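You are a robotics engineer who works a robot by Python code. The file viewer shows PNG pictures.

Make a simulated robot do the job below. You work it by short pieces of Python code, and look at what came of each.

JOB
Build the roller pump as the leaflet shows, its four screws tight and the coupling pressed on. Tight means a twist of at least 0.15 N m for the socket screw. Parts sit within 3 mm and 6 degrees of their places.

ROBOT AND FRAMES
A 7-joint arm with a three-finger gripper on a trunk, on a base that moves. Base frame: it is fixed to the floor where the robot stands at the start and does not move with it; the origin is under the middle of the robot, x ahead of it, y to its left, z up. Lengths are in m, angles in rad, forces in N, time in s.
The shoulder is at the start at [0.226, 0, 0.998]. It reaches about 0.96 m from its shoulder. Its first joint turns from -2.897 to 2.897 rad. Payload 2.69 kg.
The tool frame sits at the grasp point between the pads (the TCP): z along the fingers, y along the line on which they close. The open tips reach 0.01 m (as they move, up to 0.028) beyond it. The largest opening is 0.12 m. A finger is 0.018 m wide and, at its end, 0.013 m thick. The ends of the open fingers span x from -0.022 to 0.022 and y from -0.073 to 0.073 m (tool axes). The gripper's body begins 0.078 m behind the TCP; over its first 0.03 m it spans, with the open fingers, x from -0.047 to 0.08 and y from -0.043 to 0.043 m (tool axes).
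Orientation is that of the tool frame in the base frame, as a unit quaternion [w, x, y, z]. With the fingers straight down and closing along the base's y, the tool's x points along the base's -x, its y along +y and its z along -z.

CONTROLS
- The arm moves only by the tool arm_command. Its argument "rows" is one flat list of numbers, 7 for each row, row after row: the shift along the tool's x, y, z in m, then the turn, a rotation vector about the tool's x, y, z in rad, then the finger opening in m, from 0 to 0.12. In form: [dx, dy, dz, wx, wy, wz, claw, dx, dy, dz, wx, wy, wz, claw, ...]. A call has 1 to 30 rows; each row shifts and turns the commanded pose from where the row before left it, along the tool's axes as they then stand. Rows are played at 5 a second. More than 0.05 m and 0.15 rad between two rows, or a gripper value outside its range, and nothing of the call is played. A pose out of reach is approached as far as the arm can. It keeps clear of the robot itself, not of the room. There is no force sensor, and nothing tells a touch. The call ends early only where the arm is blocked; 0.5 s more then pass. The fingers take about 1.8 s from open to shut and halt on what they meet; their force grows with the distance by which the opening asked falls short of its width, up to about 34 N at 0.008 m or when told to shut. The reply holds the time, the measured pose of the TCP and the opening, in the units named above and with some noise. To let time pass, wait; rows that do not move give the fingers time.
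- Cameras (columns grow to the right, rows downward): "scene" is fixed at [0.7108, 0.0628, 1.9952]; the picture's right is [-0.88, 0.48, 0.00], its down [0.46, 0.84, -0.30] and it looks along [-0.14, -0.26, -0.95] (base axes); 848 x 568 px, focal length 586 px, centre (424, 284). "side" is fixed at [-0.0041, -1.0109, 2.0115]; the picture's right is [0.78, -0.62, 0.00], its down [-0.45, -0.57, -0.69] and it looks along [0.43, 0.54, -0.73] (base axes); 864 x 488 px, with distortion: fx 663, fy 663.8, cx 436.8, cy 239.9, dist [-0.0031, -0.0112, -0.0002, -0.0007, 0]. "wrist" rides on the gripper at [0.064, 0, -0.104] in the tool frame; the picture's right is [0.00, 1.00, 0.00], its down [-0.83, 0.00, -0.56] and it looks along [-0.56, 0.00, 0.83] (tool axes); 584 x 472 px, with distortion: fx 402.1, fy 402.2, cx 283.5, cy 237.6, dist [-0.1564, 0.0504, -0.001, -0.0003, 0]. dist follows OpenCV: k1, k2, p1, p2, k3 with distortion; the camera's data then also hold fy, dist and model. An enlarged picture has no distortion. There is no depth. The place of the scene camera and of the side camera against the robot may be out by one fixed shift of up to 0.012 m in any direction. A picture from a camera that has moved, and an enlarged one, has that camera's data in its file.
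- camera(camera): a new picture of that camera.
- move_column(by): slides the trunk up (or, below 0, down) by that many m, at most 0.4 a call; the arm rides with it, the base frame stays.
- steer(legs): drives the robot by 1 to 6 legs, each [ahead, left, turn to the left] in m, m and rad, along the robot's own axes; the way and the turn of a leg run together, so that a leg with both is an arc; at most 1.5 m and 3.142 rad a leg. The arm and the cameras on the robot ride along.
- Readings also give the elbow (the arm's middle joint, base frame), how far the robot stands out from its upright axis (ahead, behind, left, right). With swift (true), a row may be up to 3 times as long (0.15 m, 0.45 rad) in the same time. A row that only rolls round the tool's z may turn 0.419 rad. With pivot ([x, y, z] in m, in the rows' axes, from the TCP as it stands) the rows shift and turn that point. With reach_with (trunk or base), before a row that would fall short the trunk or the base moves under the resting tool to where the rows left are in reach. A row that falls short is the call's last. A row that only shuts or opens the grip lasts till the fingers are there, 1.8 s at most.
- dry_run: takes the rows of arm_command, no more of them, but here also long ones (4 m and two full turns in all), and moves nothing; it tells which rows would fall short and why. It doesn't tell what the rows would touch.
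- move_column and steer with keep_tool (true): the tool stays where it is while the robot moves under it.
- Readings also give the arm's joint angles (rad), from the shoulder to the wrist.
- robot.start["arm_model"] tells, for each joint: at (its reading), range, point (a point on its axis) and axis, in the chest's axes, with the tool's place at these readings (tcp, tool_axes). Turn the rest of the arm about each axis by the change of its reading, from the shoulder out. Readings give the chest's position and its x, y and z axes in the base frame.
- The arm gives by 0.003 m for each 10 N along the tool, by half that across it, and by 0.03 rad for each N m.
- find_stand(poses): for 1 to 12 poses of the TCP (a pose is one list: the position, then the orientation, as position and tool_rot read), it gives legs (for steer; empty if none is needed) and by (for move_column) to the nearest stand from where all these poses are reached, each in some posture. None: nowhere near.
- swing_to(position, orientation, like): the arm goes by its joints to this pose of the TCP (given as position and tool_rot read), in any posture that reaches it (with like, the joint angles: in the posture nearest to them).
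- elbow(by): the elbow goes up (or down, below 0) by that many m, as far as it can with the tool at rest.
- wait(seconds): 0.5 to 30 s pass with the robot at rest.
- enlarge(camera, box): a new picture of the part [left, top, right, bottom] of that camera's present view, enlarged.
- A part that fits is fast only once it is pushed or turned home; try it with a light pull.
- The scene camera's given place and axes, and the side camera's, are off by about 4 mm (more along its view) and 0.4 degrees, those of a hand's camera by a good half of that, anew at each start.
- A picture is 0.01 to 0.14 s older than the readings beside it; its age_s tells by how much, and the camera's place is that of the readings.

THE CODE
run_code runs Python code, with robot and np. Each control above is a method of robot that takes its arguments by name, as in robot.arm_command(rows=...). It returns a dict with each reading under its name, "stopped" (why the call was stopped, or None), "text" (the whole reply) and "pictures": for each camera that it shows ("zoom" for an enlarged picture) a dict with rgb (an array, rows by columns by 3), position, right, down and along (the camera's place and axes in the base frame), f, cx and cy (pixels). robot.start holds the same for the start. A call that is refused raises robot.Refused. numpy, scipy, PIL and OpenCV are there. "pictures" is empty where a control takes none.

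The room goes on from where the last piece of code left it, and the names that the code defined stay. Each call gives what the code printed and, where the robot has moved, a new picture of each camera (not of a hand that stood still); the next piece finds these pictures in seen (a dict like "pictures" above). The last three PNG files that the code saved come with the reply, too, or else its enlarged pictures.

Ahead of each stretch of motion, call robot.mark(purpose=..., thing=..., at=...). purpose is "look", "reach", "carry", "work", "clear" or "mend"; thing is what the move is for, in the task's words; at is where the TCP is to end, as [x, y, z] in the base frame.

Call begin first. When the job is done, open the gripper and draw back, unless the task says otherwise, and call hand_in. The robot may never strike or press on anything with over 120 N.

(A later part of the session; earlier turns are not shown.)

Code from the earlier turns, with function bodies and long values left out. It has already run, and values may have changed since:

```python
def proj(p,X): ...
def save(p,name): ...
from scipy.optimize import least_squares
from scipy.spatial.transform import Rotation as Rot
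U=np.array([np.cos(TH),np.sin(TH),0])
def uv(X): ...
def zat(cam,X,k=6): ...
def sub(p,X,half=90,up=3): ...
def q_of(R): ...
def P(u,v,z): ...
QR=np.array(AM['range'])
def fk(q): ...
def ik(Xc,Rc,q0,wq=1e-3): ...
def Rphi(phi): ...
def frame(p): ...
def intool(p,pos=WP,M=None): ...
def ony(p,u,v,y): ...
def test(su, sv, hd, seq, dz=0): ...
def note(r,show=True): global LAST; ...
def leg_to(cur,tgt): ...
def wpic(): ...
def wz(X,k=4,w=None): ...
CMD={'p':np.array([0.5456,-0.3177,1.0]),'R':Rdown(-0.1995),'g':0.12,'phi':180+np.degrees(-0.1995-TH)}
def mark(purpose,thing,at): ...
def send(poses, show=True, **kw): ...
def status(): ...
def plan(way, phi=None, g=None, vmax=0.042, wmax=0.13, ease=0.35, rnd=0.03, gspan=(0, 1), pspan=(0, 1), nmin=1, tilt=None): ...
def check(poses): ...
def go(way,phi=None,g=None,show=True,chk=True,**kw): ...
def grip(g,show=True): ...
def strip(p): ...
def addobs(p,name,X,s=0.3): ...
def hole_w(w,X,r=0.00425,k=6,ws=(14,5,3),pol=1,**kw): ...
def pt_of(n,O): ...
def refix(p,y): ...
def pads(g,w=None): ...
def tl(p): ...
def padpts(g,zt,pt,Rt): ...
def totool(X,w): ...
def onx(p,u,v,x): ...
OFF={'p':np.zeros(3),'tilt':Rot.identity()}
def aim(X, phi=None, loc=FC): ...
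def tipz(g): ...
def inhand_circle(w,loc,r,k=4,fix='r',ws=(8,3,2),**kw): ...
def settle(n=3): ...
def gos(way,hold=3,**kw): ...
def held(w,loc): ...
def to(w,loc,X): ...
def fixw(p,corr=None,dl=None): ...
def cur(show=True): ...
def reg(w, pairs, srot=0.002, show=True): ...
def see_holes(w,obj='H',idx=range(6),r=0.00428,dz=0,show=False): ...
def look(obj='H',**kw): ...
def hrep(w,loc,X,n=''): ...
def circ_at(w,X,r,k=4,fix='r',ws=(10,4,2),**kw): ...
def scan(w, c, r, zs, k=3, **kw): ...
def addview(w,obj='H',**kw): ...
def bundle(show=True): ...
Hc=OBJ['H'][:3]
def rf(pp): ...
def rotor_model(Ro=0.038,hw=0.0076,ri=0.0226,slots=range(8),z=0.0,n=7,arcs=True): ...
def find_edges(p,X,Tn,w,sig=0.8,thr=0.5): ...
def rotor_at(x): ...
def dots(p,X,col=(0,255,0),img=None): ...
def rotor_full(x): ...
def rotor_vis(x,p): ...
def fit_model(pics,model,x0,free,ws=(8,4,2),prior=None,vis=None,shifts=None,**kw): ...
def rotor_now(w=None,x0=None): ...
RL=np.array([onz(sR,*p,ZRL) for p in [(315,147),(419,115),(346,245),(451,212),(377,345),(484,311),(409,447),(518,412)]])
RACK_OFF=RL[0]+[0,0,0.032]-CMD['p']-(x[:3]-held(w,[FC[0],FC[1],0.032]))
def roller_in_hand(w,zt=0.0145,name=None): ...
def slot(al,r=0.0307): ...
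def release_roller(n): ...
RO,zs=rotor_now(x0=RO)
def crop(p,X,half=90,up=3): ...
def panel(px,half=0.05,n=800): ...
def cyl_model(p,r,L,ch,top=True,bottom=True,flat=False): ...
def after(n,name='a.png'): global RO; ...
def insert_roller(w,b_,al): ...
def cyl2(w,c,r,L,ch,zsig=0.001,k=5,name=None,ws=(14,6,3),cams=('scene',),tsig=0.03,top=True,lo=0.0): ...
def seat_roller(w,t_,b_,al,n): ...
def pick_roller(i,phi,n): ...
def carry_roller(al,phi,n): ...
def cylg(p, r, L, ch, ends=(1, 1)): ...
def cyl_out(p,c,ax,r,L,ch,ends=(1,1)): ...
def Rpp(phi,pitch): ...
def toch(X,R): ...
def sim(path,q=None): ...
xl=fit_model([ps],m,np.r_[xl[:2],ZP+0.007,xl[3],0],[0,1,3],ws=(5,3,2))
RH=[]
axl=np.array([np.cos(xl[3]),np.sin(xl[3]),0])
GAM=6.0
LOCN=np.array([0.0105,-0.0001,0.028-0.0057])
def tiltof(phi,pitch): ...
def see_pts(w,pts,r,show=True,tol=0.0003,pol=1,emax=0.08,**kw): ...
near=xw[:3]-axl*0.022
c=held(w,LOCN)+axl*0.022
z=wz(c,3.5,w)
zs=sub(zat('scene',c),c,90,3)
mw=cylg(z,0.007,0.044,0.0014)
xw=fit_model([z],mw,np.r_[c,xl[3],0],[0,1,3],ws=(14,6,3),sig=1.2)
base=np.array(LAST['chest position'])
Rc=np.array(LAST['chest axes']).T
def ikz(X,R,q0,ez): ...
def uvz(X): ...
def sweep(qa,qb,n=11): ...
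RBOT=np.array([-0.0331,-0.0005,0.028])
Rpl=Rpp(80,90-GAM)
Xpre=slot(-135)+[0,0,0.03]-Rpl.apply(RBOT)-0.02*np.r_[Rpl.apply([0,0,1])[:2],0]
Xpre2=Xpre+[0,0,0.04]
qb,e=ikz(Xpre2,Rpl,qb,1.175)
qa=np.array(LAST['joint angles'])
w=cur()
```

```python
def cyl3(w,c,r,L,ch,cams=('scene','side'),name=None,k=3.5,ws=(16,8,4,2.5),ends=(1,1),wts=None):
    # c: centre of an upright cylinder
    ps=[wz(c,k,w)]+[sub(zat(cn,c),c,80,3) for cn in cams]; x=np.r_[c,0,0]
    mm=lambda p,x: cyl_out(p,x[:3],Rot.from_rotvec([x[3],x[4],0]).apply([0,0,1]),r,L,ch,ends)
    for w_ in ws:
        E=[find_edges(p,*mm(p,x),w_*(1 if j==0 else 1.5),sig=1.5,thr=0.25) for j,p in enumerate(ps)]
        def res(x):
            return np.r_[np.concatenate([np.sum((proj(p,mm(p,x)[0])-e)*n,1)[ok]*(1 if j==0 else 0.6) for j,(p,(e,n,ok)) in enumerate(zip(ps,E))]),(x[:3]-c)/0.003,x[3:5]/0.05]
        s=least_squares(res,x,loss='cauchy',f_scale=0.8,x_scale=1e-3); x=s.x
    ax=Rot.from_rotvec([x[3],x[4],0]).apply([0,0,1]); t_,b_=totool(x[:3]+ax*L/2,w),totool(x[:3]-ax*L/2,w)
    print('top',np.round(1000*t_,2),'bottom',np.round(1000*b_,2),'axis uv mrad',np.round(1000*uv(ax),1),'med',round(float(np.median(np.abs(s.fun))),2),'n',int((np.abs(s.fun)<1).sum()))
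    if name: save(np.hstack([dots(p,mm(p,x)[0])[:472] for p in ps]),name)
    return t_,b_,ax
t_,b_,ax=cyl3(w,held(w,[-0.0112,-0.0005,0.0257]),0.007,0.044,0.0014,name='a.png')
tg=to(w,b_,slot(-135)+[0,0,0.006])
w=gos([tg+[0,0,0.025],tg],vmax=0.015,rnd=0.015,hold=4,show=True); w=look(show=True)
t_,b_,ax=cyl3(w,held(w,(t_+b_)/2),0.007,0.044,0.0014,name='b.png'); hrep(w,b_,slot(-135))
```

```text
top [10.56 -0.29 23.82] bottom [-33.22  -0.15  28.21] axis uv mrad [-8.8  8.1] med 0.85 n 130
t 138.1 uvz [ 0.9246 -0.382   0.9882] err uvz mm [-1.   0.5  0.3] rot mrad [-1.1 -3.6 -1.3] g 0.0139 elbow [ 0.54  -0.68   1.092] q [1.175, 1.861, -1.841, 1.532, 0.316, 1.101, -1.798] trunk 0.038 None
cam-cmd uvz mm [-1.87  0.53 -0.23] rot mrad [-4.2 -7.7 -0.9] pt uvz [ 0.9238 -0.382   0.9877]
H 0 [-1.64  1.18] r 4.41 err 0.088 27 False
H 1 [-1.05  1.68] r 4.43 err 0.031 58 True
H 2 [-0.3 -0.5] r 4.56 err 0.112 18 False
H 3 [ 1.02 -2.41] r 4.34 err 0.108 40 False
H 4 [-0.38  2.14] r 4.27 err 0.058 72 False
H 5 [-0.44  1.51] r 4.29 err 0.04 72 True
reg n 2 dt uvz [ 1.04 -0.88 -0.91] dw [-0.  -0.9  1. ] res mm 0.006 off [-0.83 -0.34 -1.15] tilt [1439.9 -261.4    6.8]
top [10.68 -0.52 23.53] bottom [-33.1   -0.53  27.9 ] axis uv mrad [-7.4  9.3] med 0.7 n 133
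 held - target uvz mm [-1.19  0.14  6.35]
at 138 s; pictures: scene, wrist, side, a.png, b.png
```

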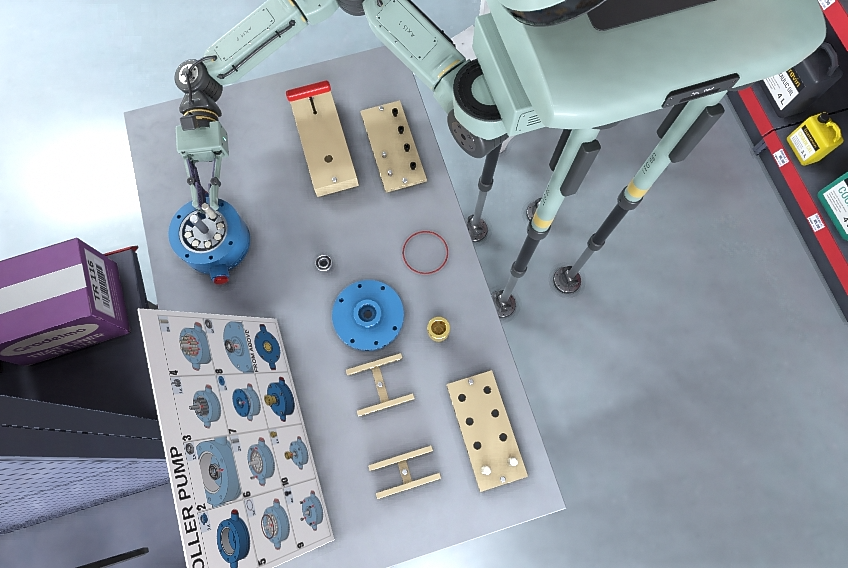

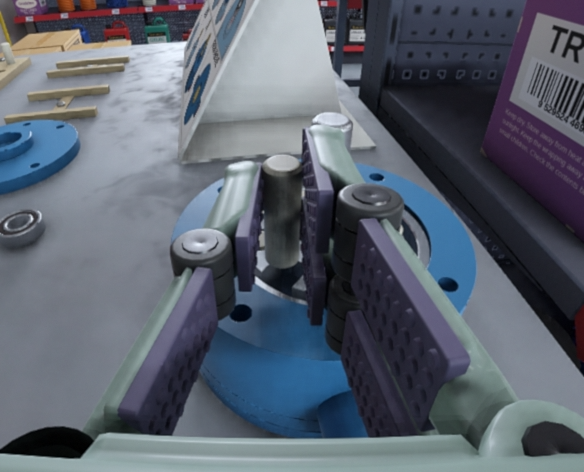

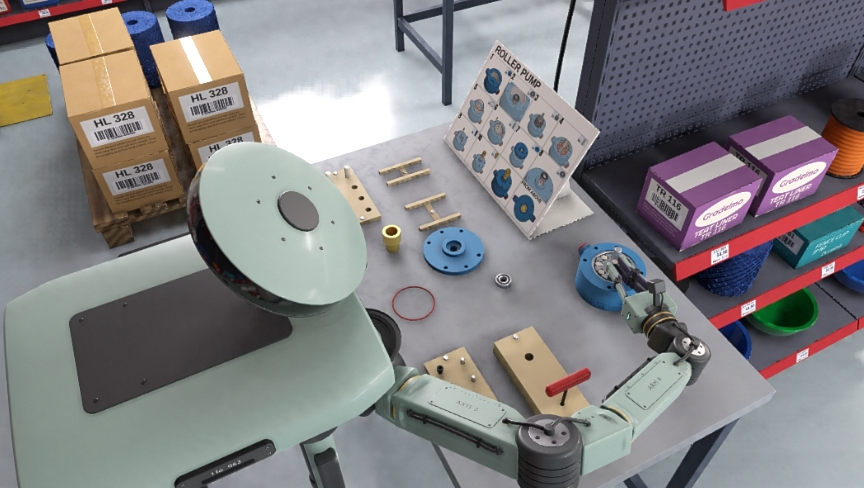

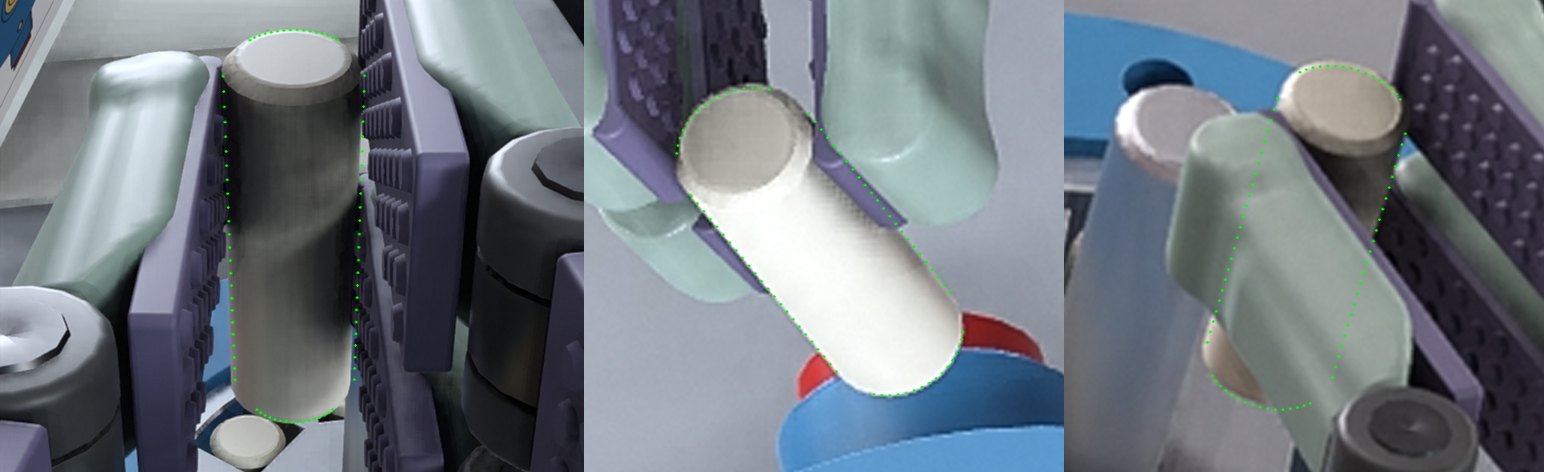

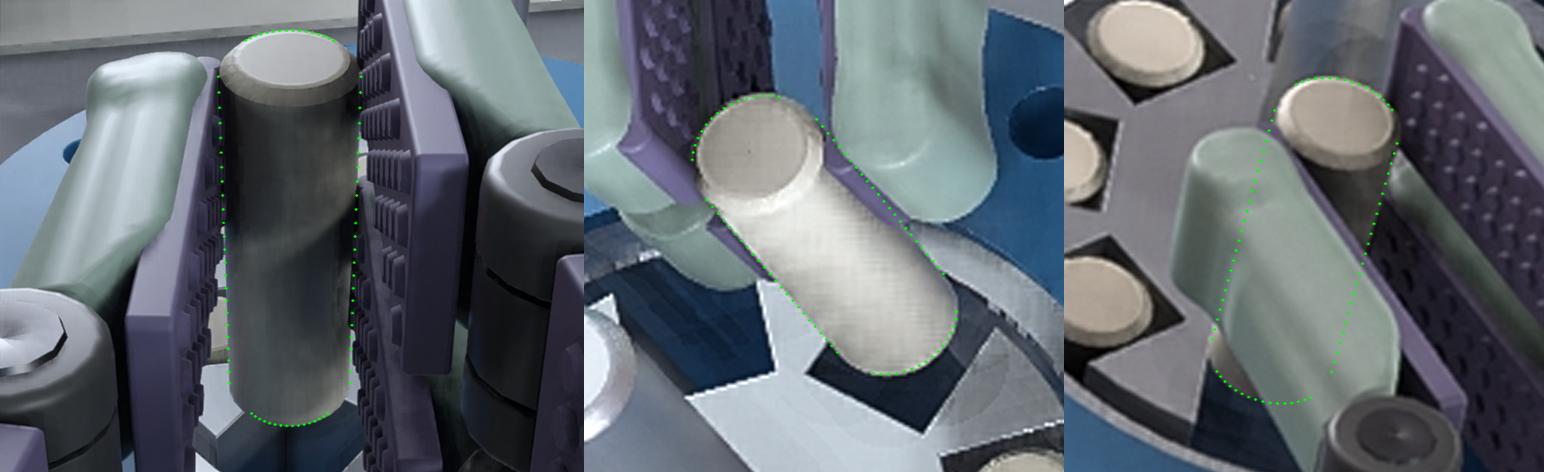

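```python
t1=to(w,b_,slot(-135)+[0,0,0.002])-0.0001*U; t2=t1-[0,0,0.0103]
gos([t1,t2],vmax=0.004,rnd=0.001,hold=2,show=True); w=look()
t_,b_,ax=cyl3(w,held(w,(t_+b_)/2),0.007,0.044,0.0014,name='b.png',ends=(0,1),ws=(6,4,2.5)); hrep(w,b_,slot(-135))
```

```text
t 139.8 uvz [ 0.9261 -0.3823  0.973 ] err uvz mm [-0.6  0.4 -0.3] rot mrad [-0.1 -2.5 -0.2] g 0.0139 elbow [ 0.542 -0.681  1.08 ] q [1.168, 1.833, -1.852, 1.529, 0.298, 1.094, -1.812] trunk 0.038 None
cam-cmd uvz mm [-1.56 -0.23 -1.24] rot mrad [-3.7 -7.7 -0.8] pt uvz [ 0.9252 -0.3829  0.9721]
reg n 3 dt uvz [ 1.12  0.46 -0.02] dw [-0.5 -0.3 -0.2] res mm 0.007 off [-0.45  0.23 -1.26] tilt [1439.7 -261.7    5.6]
top [10.73 -0.55 23.49] bottom [-33.07  -0.48  27.63] axis uv mrad [-7.7 14.8] med 0.67 n 118
 held - target uvz mm [ 0.29  0.3  -8.35]
at 140 s; pictures: scene, wrist, side, b.png
```

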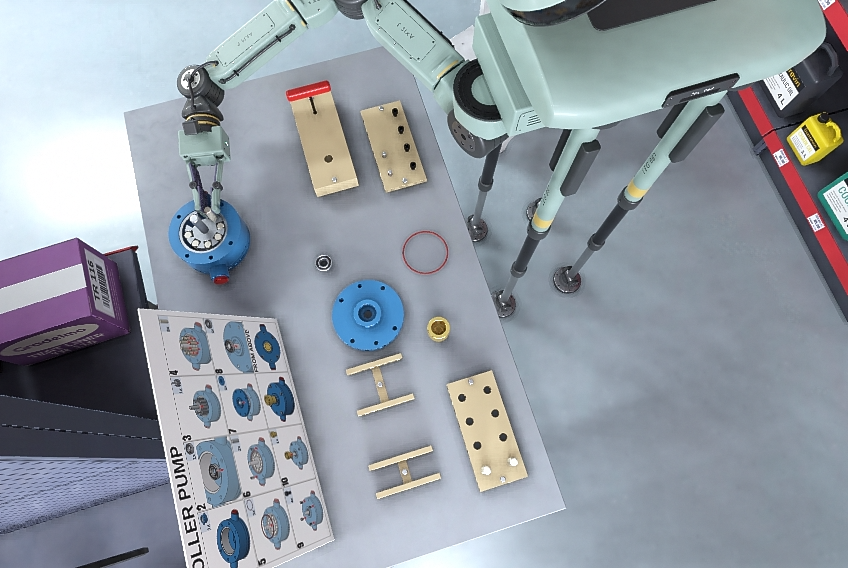

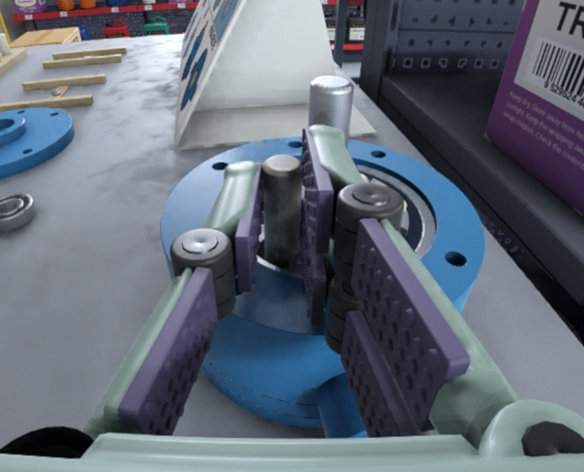

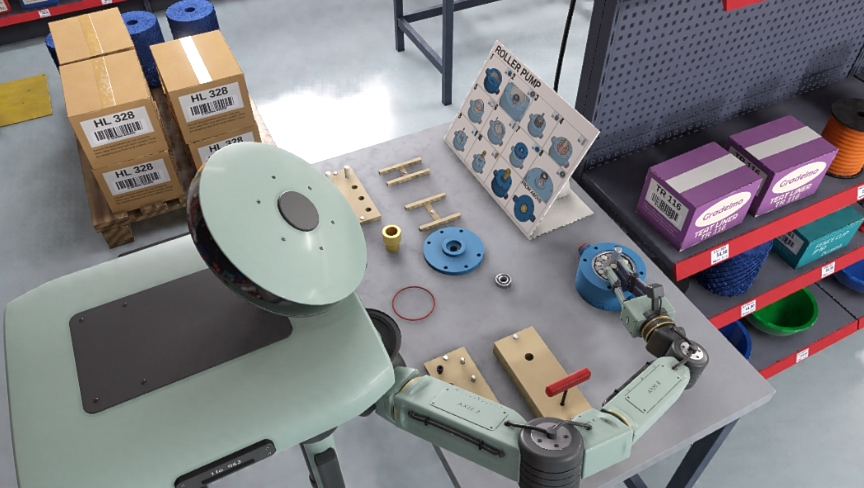

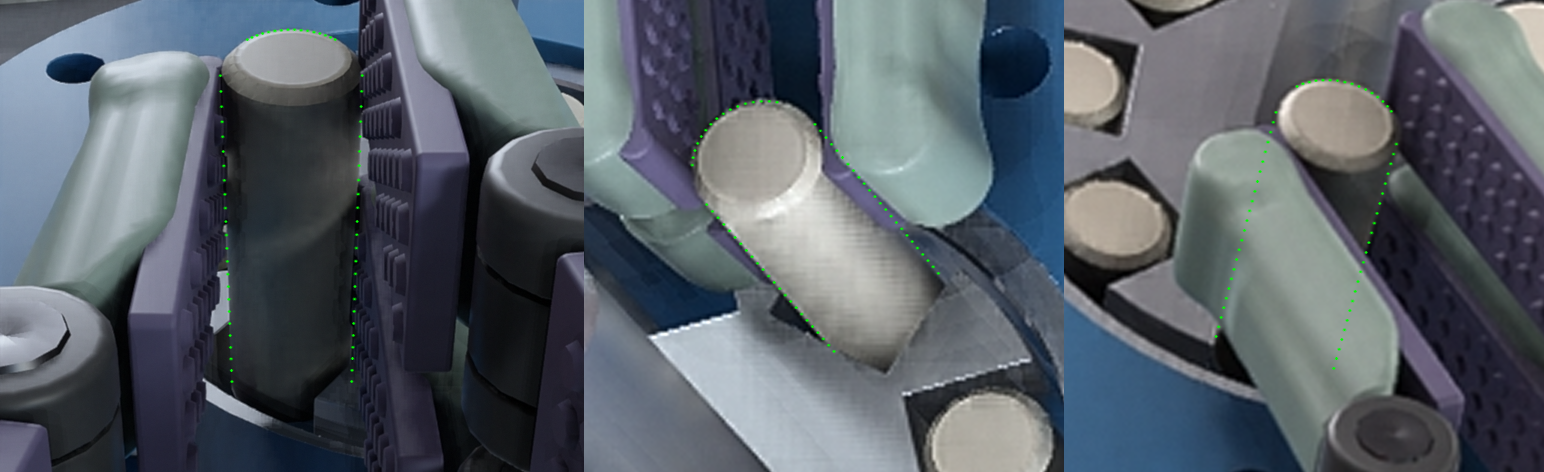

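```python
grip(0.019,False); settle(1)
zs=zat('scene',Hc); save(sub(zs,Hc,150,2),'a.png')
bk=np.r_[Rpl.apply([0,0,-1])[:2],0]
mark('clear','roller 6',CMD['p']+0.025*bk+[0,0,0.085])
go([CMD['p']+0.012*bk+[0,0,0.015],CMD['p']+0.025*bk+[0,0,0.085]],g=0.026,vmax=0.03,gspan=(0.3,1))
RO,zs=rotor_now(x0=RO); save(sub(zs,Hc,150,2),'b.png')
Xn=RL[6]+[0,0,0.13]; Rn=Rphi(90)
qn,e=ikz(Xn,Rn,np.array([-0.4,2.0,-1.4,1.4,-1.1,1.8,0.4]),1.19); print(qn,e); sweep(np.array(LAST['joint angles']),qn)
```

```text
t 142.1 uvz [ 0.9216 -0.4067  1.0592] err uvz mm [-0.8  0.5  0.9] rot mrad [-3.3 -2.  -7.6] g 0.0254 elbow [ 0.523 -0.677  1.118] q [1.215, 1.923, -1.744, 1.471, 0.307, 1.18, -1.667] trunk 0.038 None
rotor uv [-0.07  0.05] yaw deg -0.2 0.23153530005694312 207
[-1.0507  2.1642 -2.3102  0.4929 -0.6808  1.8011 -0.1515] 0.0001198939817573782
0.0 tcp [ 0.922 -0.408  1.059] z [ 0.18  0.98 -0.11] cam [ 0.904 -0.506  1.16 ] elbow [ 0.522 -0.679  1.117] wrist [ 0.88  -0.639  1.084]
0.1 tcp [ 0.935 -0.327  1.032] z [-0.01  0.97 -0.24] cam [ 0.946 -0.412  1.145] elbow [ 0.585 -0.635  1.123] wrist [ 0.937 -0.555  1.089]
0.2 tcp [ 0.936 -0.245  1.009] z [-0.18  0.91 -0.37] cam [ 0.971 -0.31   1.131] elbow [ 0.637 -0.579  1.129] wrist [ 0.977 -0.46   1.097]
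0.3 tcp [ 0.925 -0.166  0.99 ] z [-0.31  0.8  -0.5 ] cam [ 0.976 -0.204  1.117] elbow [ 0.674 -0.513  1.136] wrist [ 0.999 -0.356  1.108]
0.4 tcp [ 0.904 -0.091  0.976] z [-0.41  0.66 -0.63] cam [ 0.962 -0.099  1.106] elbow [ 0.695 -0.441  1.142] wrist [ 1.    -0.247  1.124]
0.5 tcp [ 0.874 -0.019  0.969] z [-0.45  0.5  -0.74] cam [0.931 0.002 1.098] elbow [ 0.7   -0.367  1.148] wrist [ 0.979 -0.138  1.143]
0.6 tcp [0.834 0.049 0.97 ] z [-0.43  0.34 -0.83] cam [0.885 0.094 1.095] elbow [ 0.687 -0.295  1.155] wrist [ 0.936 -0.033  1.166]
0.7 tcp [0.785 0.111 0.979] z [-0.37  0.2  -0.91] cam [0.824 0.177 1.099] elbow [ 0.659 -0.227  1.161] wrist [0.872 0.063 1.193]
0.8 tcp [0.726 0.167 0.996] z [-0.27  0.09 -0.96] cam [0.751 0.246 1.111] elbow [ 0.618 -0.169  1.167] wrist [0.788 0.145 1.222]
0.9 tcp [0.656 0.214 1.021] z [-0.14  0.02 -0.99] cam [0.668 0.301 1.133] elbow [ 0.564 -0.122  1.174] wrist [0.688 0.208 1.254]
1.0 tcp [0.576 0.248 1.053] z [ 0.  0. -1.] cam [0.576 0.338 1.164] elbow [ 0.502 -0.089  1.18 ] wrist [0.576 0.248 1.289]
at 142 s; pictures: scene, wrist, side, a.png, b.png
```

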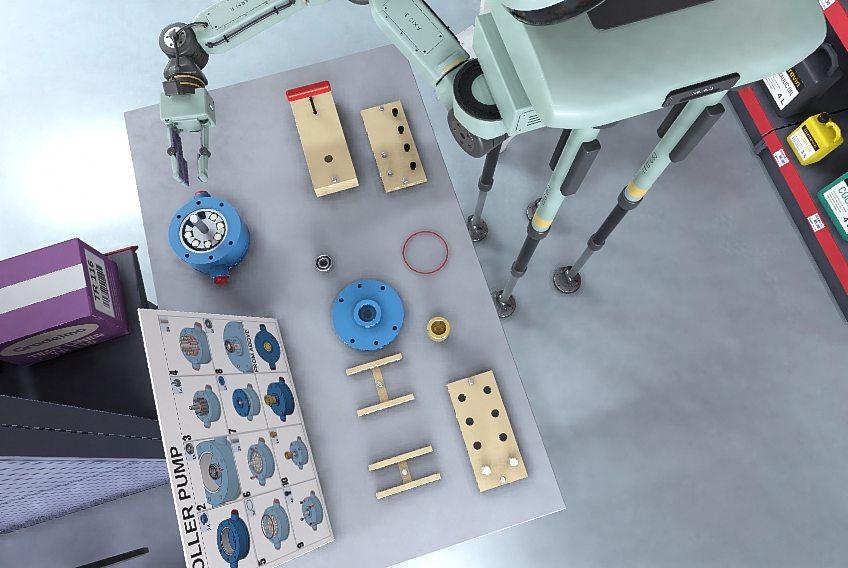

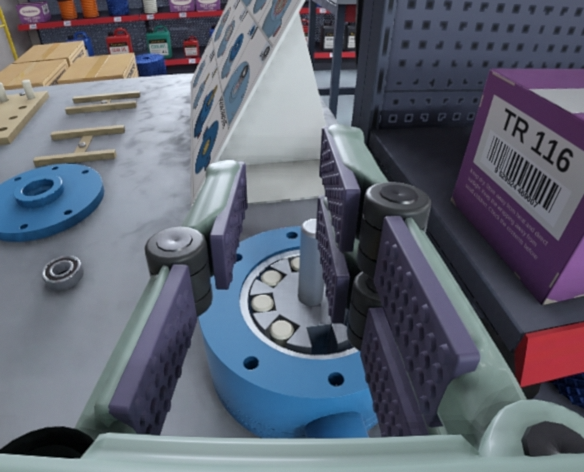

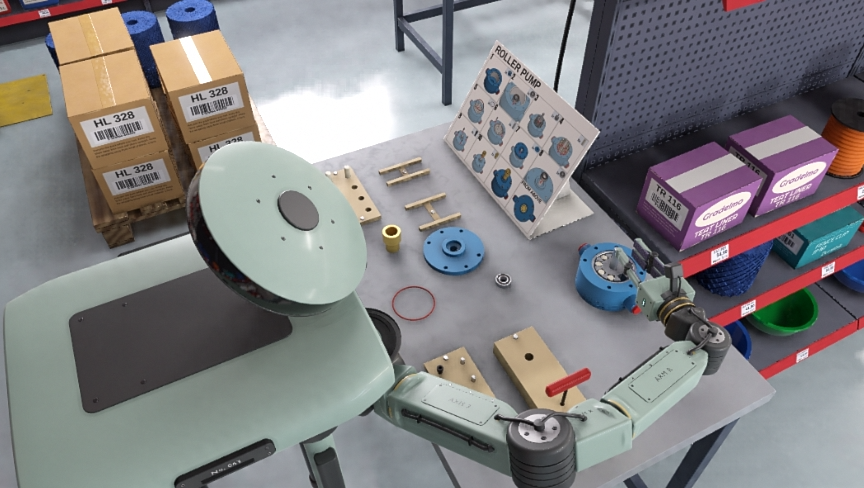

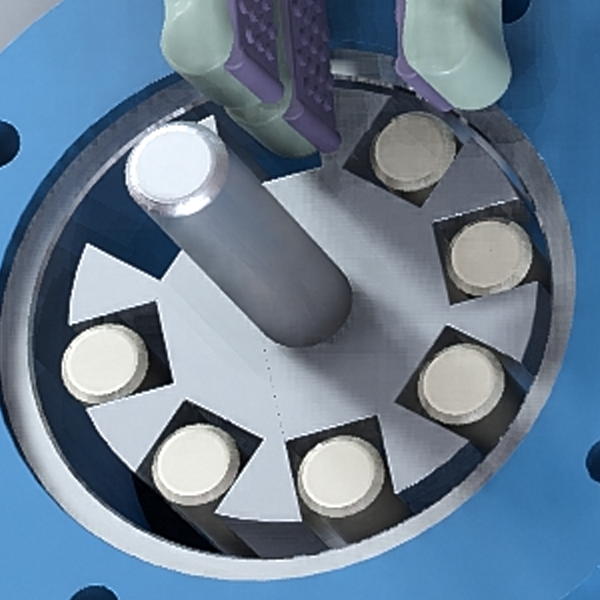

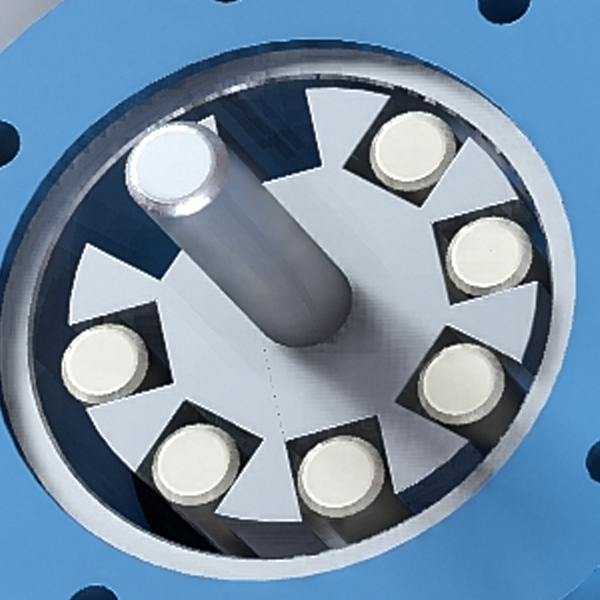

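```python
def pick_roller(i,phi,n,via=None,**kw):
    tg=RL[i]+[0,0,0.012]-RACK_OFF; mark('reach','roller %d'%n,tg)
    w=gos((via or [P(0.80,-0.19,1.04)])+[[*tg[:2],1.005],tg+[0,0,0.008]],phi=phi,g=0.026,rnd=[0.15,0.045],hold=3,show=True,**{'pspan':(0,0.85),**kw})
    c=held(w,[0,0,0.0208]); z=wz(c-[0,0,0.012],5,w); m=cyl_model(z,0.007,0.028,0.0014,bottom=False); x=fit_model([z],m,np.r_[c,0,0],[0,1],ws=(35,14,6,3),sig=1.5)
    l=totool(x[:3],w); print('roller before grip',np.round(1000*l,2),round(fit_model.err,2),fit_model.n); im=dots(z,m(x)[0])
    if fit_model.n<35: save(im,'a.png'); raise RuntimeError('roller not found')
    gos([to(w,[0,0.0001,0.0118],x[:3])],g=0.021,nmin=2,hold=1)
    grip(0.005,False); print('grip',LAST['grip_width'])
    mark('carry','roller %d'%n,[*Hc[:2],0.976])
    go([CMD['p']+[0,0,0.018]],vmax=0.006,show=False); w=cur(False)
    print('grip',LAST['grip_width']); t_,b_=cyl2(w,held(w,[0.0002,0.0002,0.0122]),0.007,0.044,0.0014,zsig=0.0007,name='a.png',cams=())
    if not 0.011<LAST['grip_width']<0.016 or abs(t_[2]-0.012)>0.003: raise RuntimeError('bad grip')
    return t_
def carry_roller(al,phi,n,t_):
    OFF['p']=np.array([-0.0003,0.0005,-0.0012]); zc=1.07 if al in (0,-45,-90) else 1.045
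    tg=aim(slot(al)+[0,0,0.005],phi,[0,0,t_[2]+0.044]); mark('carry','roller %d'%n,[*tg[:2],0.976])
    gos([CMD['p']+[0,0,0.06],P(0.80,-0.17,zc-0.005),[*tg[:2],zc],tg],phi=phi,rnd=[0.05,0.15,0.018 if zc>1.05 else 0.022],pspan=(0.05,0.8),hold=3,show=True)
    if LAST['grip_width']<0.011: raise RuntimeError('lost')
    w=look(); t_,b_=cyl2(w,held(w,t_),0.007,0.044,0.0014,zsig=0.0005,name='b.png'); hrep(w,b_,slot(al)); return w,t_,b_
def seat_roller(w,t_,b_,al,n):
    if np.linalg.norm(b_[:2])>0.0025 or np.linalg.norm((b_-t_)[:2])>0.0016 or abs(b_[2]-0.057)>0.004: raise RuntimeError('roller odd in hand')
    bb=np.r_[(0.8*b_+0.2*t_)[:2],b_[2]]
    z0=wz(held(w,t_),5,w)
    w=insert_roller(w,bb,al); hrep(w,bb,slot(al)); status()
    if abs(OFF['p'][2]+0.0012)>0.002: raise RuntimeError('arm held up')
    z1=wz(held(w,t_),5,w); return np.hstack([z0['rgb'],z1['rgb']])
poses,_=plan([P(0.77,-0.2,1.06),[*RL[6][:2],1.005]],phi=90,tilt=Rot.identity(),rnd=0.15,pspan=(0,0.75)); sim([(p,R) for p,R,g in poses[1::3]])
```

```text
[ 1.24  1.99 -1.73  1.57  0.29  1.12 -1.66] 0.0 elbow [ 0.511 -0.675  1.138] wrist [ 0.866 -0.613  1.1  ]
[ 1.33  2.16 -1.53  1.89  0.07  0.88 -1.39] 0.0 elbow [ 0.477 -0.653  1.201] wrist [ 0.801 -0.495  1.169]
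[ 1.16  2.16 -1.24  2.04 -0.53  0.88 -0.65] 0.0 elbow [ 0.518 -0.627  1.209] wrist [ 0.743 -0.344  1.225]
[ 0.65  2.16 -1.21  1.94 -0.91  1.21 -0.08] 0.0 elbow [ 0.623 -0.522  1.21 ] wrist [ 0.698 -0.171  1.258]
[ 0.02  2.16 -1.42  1.6  -1.    1.58  0.11] 0.0 elbow [ 0.666 -0.342  1.204] wrist [0.662 0.015 1.265]
[-0.47  2.1  -1.6   1.2  -1.06  1.73  0.13] 0.0 elbow [ 0.633 -0.2    1.179] wrist [0.617 0.154 1.252]
[-0.83  2.02 -1.71  0.78 -1.16  1.79  0.05] 0.0 elbow [ 0.565 -0.107  1.149] wrist [0.579 0.242 1.241]
at 142 s; pictures: none, as the robot has not moved
```

```python
t_=pick_roller(6,90,7,via=[P(0.77,-0.2,1.06)],tilt=Rot.identity(),pspan=(0,0.75))
w,t_,b_=carry_roller(-45,90,7,t_)
```

```text
t 147.2 uvz [0.5763 0.2472 0.9447] err uvz mm [-0.7 -0.7  0.2] rot mrad [ 1.3  1.5 -1.9] g 0.0254 elbow [ 0.593 -0.108  1.115] q [-0.775, 1.904, -1.632, 0.911, -1.265, 1.726, 0.131] trunk 0.038 None
cam-cmd uvz mm [ 0.18 -0.23 -0.81] rot mrad [-3.8  3.4  3.6] pt uvz [0.5772 0.2477 0.9436]
roller before grip [ 2.3  -0.95 20.79] 0.25 72
cam-cmd uvz mm [ 0.39 -0.26 -0.28] rot mrad [-4.3  3.5  2. ] pt uvz [0.5763 0.2499 0.9352]
grip 0.0128
grip 0.0128
top [-4.92 -0.17 19.24] bottom [-2.46 -0.17 63.17] med 1.16 n 46
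Traceback (most recent call last):
  File "code64", line 2, in <module>
    t_=pick_roller(6,90,7,via=[P(0.77,-0.2,1.06)],tilt=Rot.identity(),pspan=(0,0.75))
  File "code63", line 13, in pick_roller
    if not 0.011<LAST['grip_width']<0.016 or abs(t_[2]-0.012)>0.003: raise RuntimeError('bad grip')
                                                                     ^^^^^^^^^^^^^^^^^^^^^^^^^^^^^^
RuntimeError: bad grip
at 150 s; pictures: scene, wrist, side, a.png
```

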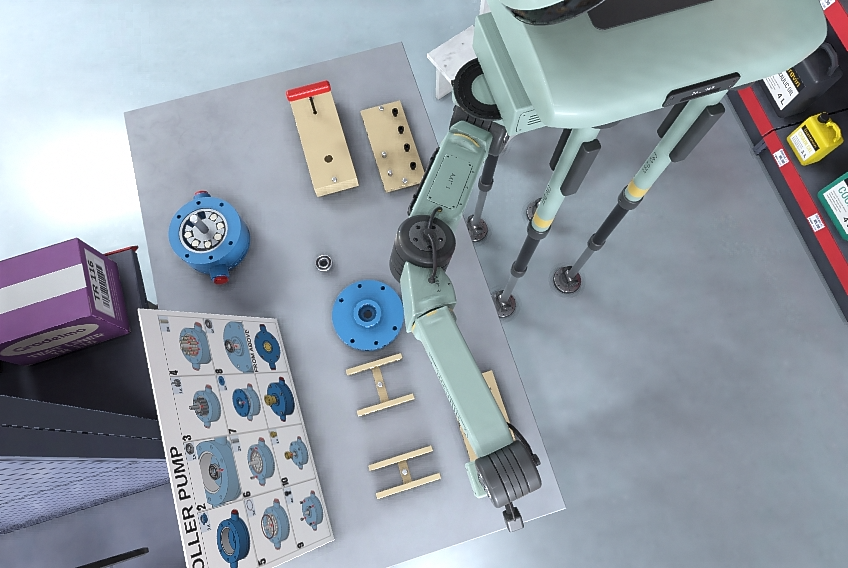

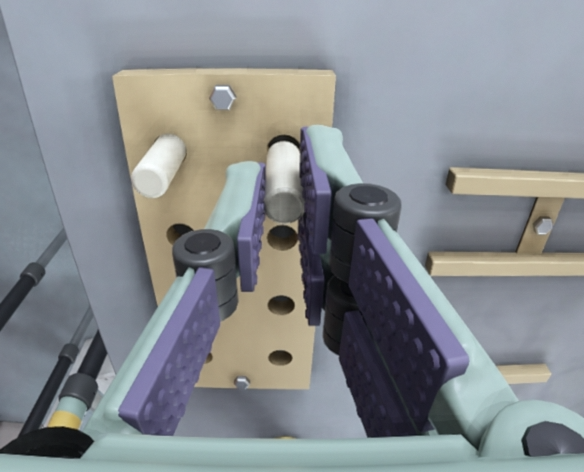

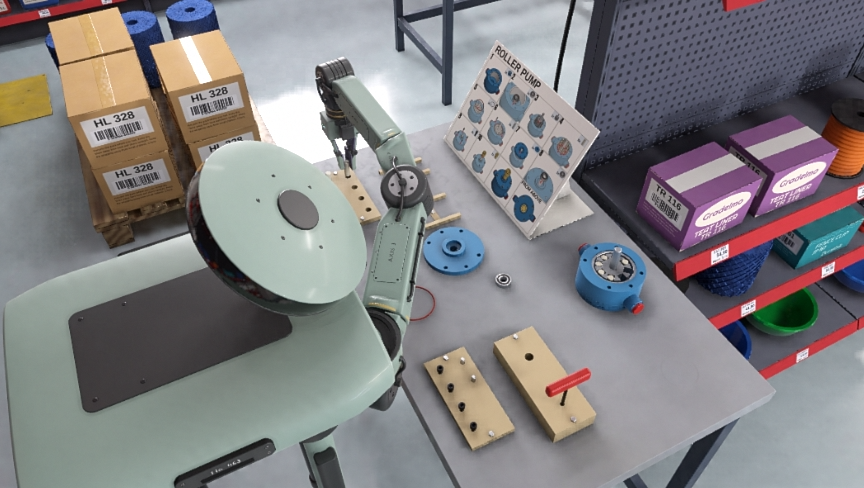

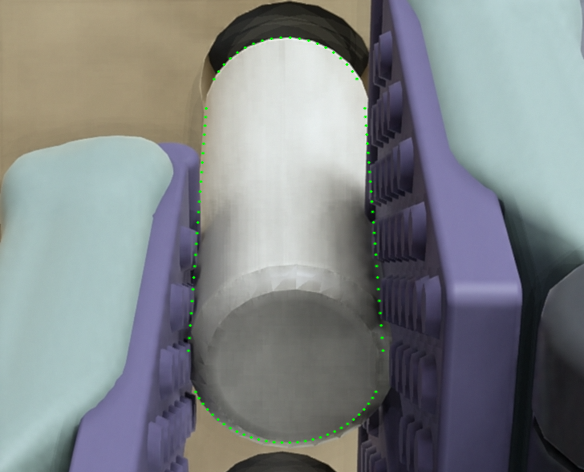

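```python
t_,b_=cyl2(w,held(w,[-0.0003,0.0002,0.012]),0.007,0.044,0.0014,zsig=0.0002,name='a.png',cams=('side',),ws=(20,8,3),tsig=0.01)
```

```text
top [-0.3   2.65 12.25] bottom [-44.22   3.18  14.74] med 0.72 n 17
at 150 s; pictures: a.png
```

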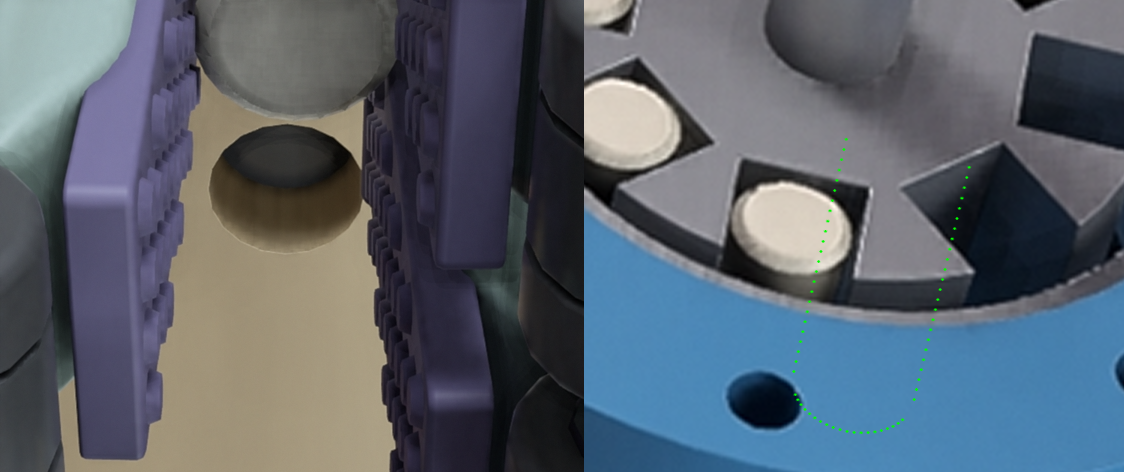

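```python
w=cur()
t_,b_=cyl2(w,held(w,[-0.0003,0.0002,0.012]),0.007,0.044,0.0014,zsig=0.0002,name='a.png',cams=('side',),ws=(20,8,3),tsig=0.01)
```

```text
cam-cmd uvz mm [-0.27 -0.52 -0.52] rot mrad [-2.1  2.8  4.9] pt uvz [0.5756 0.2496 0.9529]
top [-0.4   0.33 12.  ] bottom [-0.07 -0.11 55.99] med 1.01 n 80
at 150 s; pictures: a.png
```

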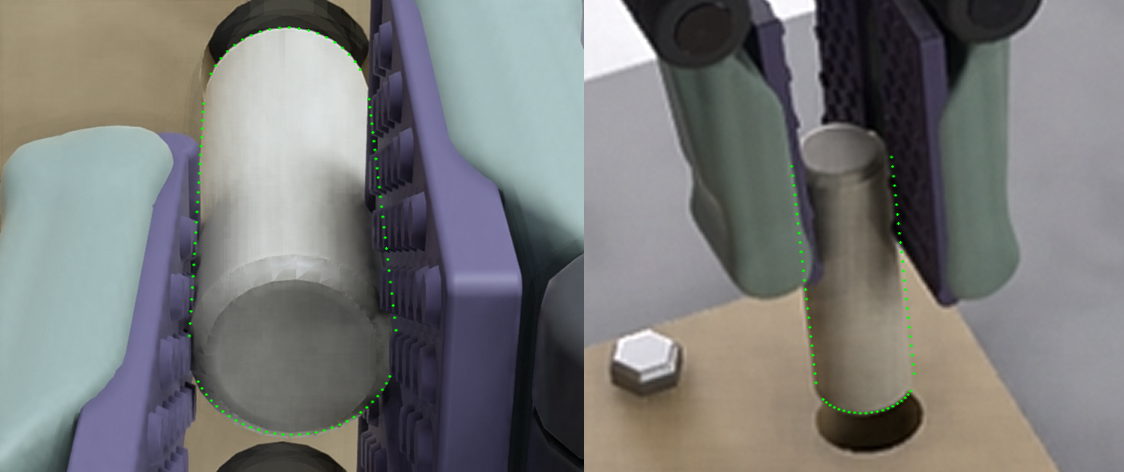

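```python
def carry_roller(al,phi,n,t_):
    OFF['p']=np.array([-0.0003,0.0005,-0.0012]); zc=1.07 if al in (0,-45,-90) else 1.045
    tg=aim(slot(al)+[0,0,0.005],phi,[0,0,t_[2]+0.044]); mark('carry','roller %d'%n,[*tg[:2],0.976])
    gos([CMD['p']+[0,0,0.06],P(0.80,-0.17,zc-0.005),[*tg[:2],zc],tg],phi=phi,rnd=[0.05,0.15,0.018 if zc>1.05 else 0.022],pspan=(0.05,0.8),hold=3,show=True)
    if LAST['grip_width']<0.011: raise RuntimeError('lost')
    w=look(); t_,b_=cyl2(w,held(w,t_),0.007,0.044,0.0014,zsig=0.0002,tsig=0.01,name='b.png'); hrep(w,b_,slot(al)); return w,t_,b_
w,t_,b_=carry_roller(-45,0,7,t_); save(seat_roller(w,t_,b_,-45,7),'c.png')
```

```text
t 155.2 uvz [ 0.9726 -0.3605  1.007 ] err uvz mm [-1.2 -0.8  0.3] rot mrad [-2.  -0.2  0.4] g 0.0128 elbow [ 0.669 -0.526  1.137] q [0.579, 1.957, -1.454, 1.105, -1.269, 1.838, 0.59] trunk 0.038 None
cam-cmd uvz mm [-0.96 -2.41 -0.07] rot mrad [ 0.3 -0.4  3.6] pt uvz [ 0.9728 -0.3622  1.0067]
reg n 4 dt uvz [-1.19  0.58 -0.87] dw [0.6 1.4 1.7] res mm 0.008 off [-2.15 -1.84 -0.93] tilt [0.9 0.9 5.3]
top [ 0.06  0.27 11.  ] bottom [ 0.27 -0.04 55.  ] med 0.8 n 95
 held - target uvz mm [-1.53 -2.18  6.26]
reg n 3 dt uvz [-0.89 -1.06  0.01] dw [ 0.1  0.5 -1.4] res mm 0.009 off [-1.49 -1.45 -0.45] tilt [1.1 0.2 5.4]
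 held - target uvz mm [ -0.18  -0.72 -23.65]
t 157.1 uvz [ 0.974  -0.359   0.9762] err uvz mm [-0.5 -0.4 -0.1] rot mrad [-2.  -0.2  0.4] g 0.0128 elbow [ 0.673 -0.531  1.121] q [0.599, 1.918, -1.471, 1.164, -1.286, 1.791, 0.614] trunk 0.038 None
at 157 s; pictures: scene, wrist, side, b.png, c.png
```

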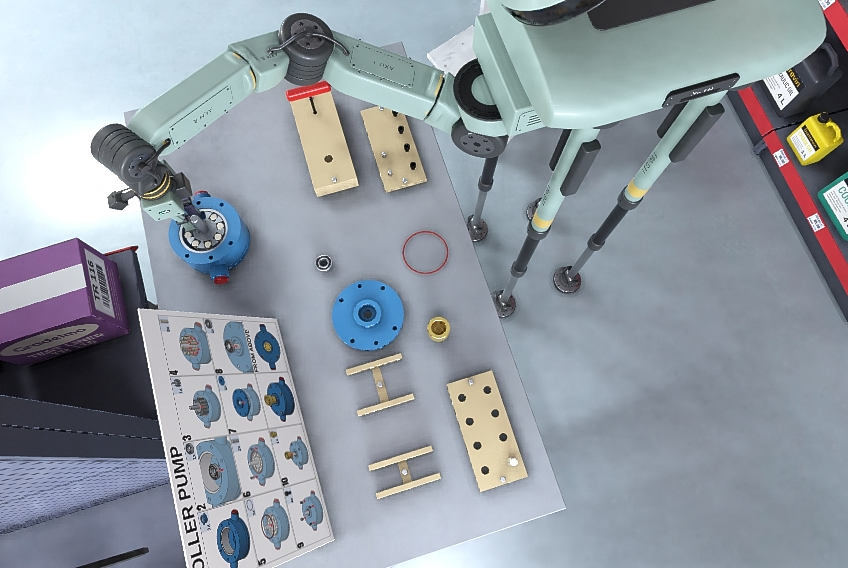

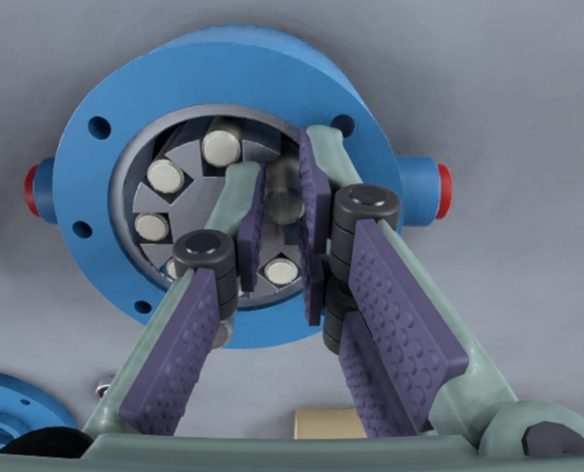

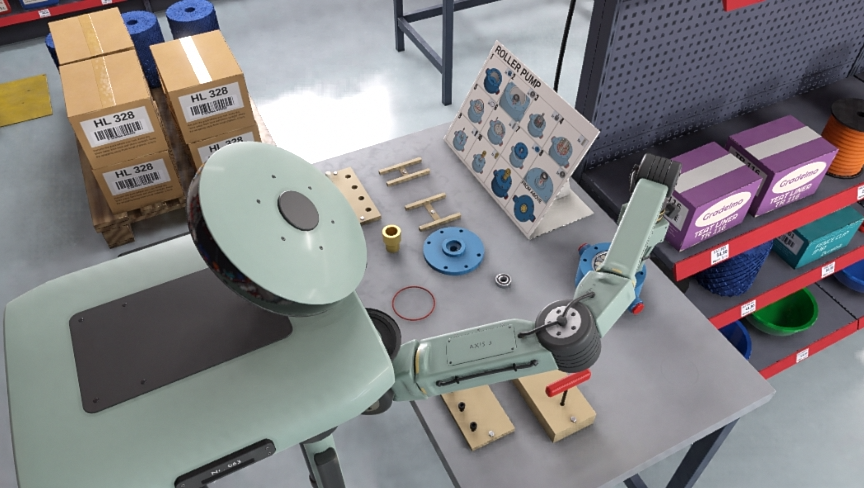

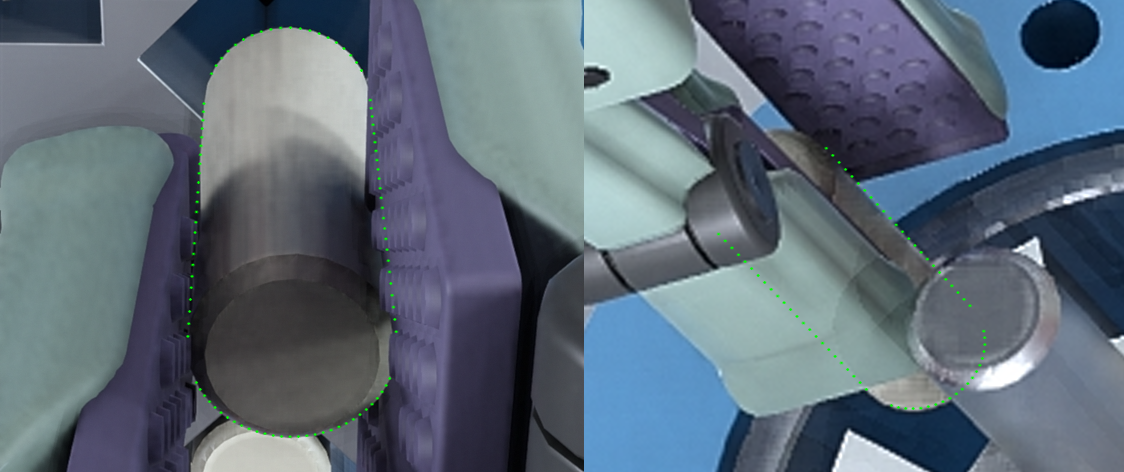

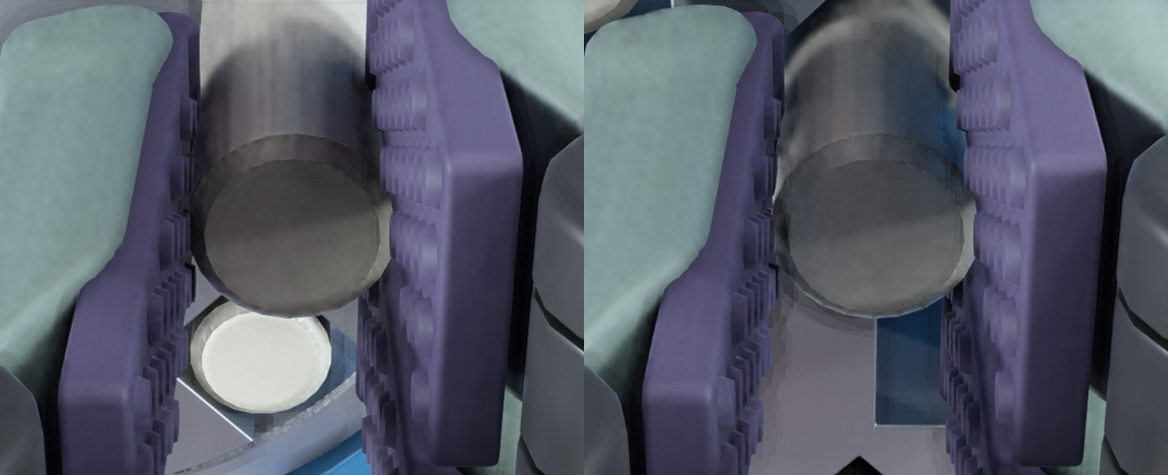

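```python
def insert_roller(w,b_,al):
    t1=to(w,b_,slot(al)+[0,0,0.001]); t2=np.r_[t1[:2],Hc[2]+0.0015+0.028+0.0008]
    p1,_=plan([t1,t1-[0,0,0.005]],vmax=0.003,rnd=0.001,ease=0)
    last=p1[-1]; p2=[(last[0]+(t2-last[0])*s,last[1],last[2]) for s in (0.3,0.65,0.9,1.0,1.0)]
    send(p1+p2,False); cur(False); w=look(); return w
def pick_roller(i,phi,n,via=None,**kw):
    tg=RL[i]+[0,0,0.012]-RACK_OFF; mark('reach','roller %d'%n,tg)
    w=gos((via or [P(0.80,-0.19,1.04)])+[[*tg[:2],1.005],tg+[0,0,0.008]],phi=phi,g=0.026,rnd=[0.15,0.045],hold=3,show=True,**{'pspan':(0,0.85),**kw})
    c=held(w,[0,0,0.0208]); z=wz(c-[0,0,0.012],5,w); m=cyl_model(z,0.007,0.028,0.0014,bottom=False); x=fit_model([z],m,np.r_[c,0,0],[0,1],ws=(45,14,6,3),sig=1.5)
    l=totool(x[:3],w); print('roller before grip',np.round(1000*l,2),round(fit_model.err,2),fit_model.n); im=dots(z,m(x)[0])
    if fit_model.n<35: save(im,'a.png'); raise RuntimeError('roller not found')
    gos([to(w,[0,0.0001,0.0118],x[:3])],g=0.021,nmin=2,hold=1)
    grip(0.005,False); mark('carry','roller %d'%n,[*Hc[:2],0.976])
    go([CMD['p']+[0,0,0.018]],vmax=0.006,show=False); w=cur(False)
    print('grip',LAST['grip_width']); t_,b_=cyl2(w,held(w,[-0.0002,0.0002,0.0118]),0.007,0.044,0.0014,zsig=0.0002,tsig=0.01,cams=(),ws=(20,8,3))
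    if not 0.011<LAST['grip_width']<0.016 or np.linalg.norm(t_[:2])>0.002: raise RuntimeError('bad grip')
    return t_
save(after(7),'a.png')
t_=pick_roller(7,20,8); w,t_,b_=carry_roller(-90,-45,8,t_); save(seat_roller(w,t_,b_,-90,8),'c.png')
```

```text
rotor uv [-0.07  0.04] yaw deg -0.19 0.24317334714066727 208
t 164.3 uvz [0.5269 0.2482 0.9446] err uvz mm [-0.2 -0.3  0.1] rot mrad [ 2.5 -1.4  1.8] g 0.0256 elbow [ 0.581 -0.103  1.118] q [-0.799, 1.911, -1.607, 1.005, -1.264, 1.717, 1.471] trunk 0.038 None
cam-cmd uvz mm [-1.25 -0.59 -1.29] rot mrad [ 0.7 -0.3  7.2] pt uvz [0.5258 0.248  0.9432]
roller before grip [-0.11 -1.52 20.8 ] 0.79 43
cam-cmd uvz mm [-2.88 -0.83 -0.24] rot mrad [2.1 1.  7. ] pt uvz [0.5235 0.2492 0.9352]
grip 0.0127
top [ 0.27  0.37 11.79] bottom [ 0.96 -0.37 55.77] med 0.5 n 68
t 172.9 uvz [ 0.9504 -0.3691  1.0063] err uvz mm [-1.7 -0.5 -0.2] rot mrad [-3.8  1.2 -3.8] g 0.0127 elbow [ 0.658 -0.547  1.129] q [0.654, 1.934, -1.388, 1.223, -1.281, 1.859, 1.431] trunk 0.038 None
cam-cmd uvz mm [-1.98 -0.27 -0.73] rot mrad [-0.3  4.7  2.6] pt uvz [ 0.9501 -0.3689  1.0058]
reg n 4 dt uvz [-0.59 -0.74 -0.19] dw [ 0.2 -1.3  0.3] res mm 0.018 off [-2.56 -1.   -0.92] tilt [-0.1  3.4  2.8]
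top [ 0.76  0.34 10.97] bottom [ 1.24 -0.22 54.97] med 0.54 n 104
 held - target uvz mm [-1.32 -2.15  6.1 ]
reg n 4 dt uvz [-0.71 -0.61  0.56] dw [0.6 0.  0.1] res mm 0.044 off [-2.15 -1.05 -0.67] tilt [0.2 3.  2.8]
 held - target uvz mm [  0.44  -0.03 -24.34]
t 174.8 uvz [ 0.952  -0.3676  0.977 ] err uvz mm [-1.5 -1.1  1.2] rot mrad [-3.8  1.2 -3.8] g 0.0127 elbow [ 0.662 -0.556  1.114] q [0.667, 1.878, -1.391, 1.276, -1.323, 1.827, 1.459] trunk 0.038 None
at 175 s; pictures: scene, wrist, side, a.png, b.png, c.png
```

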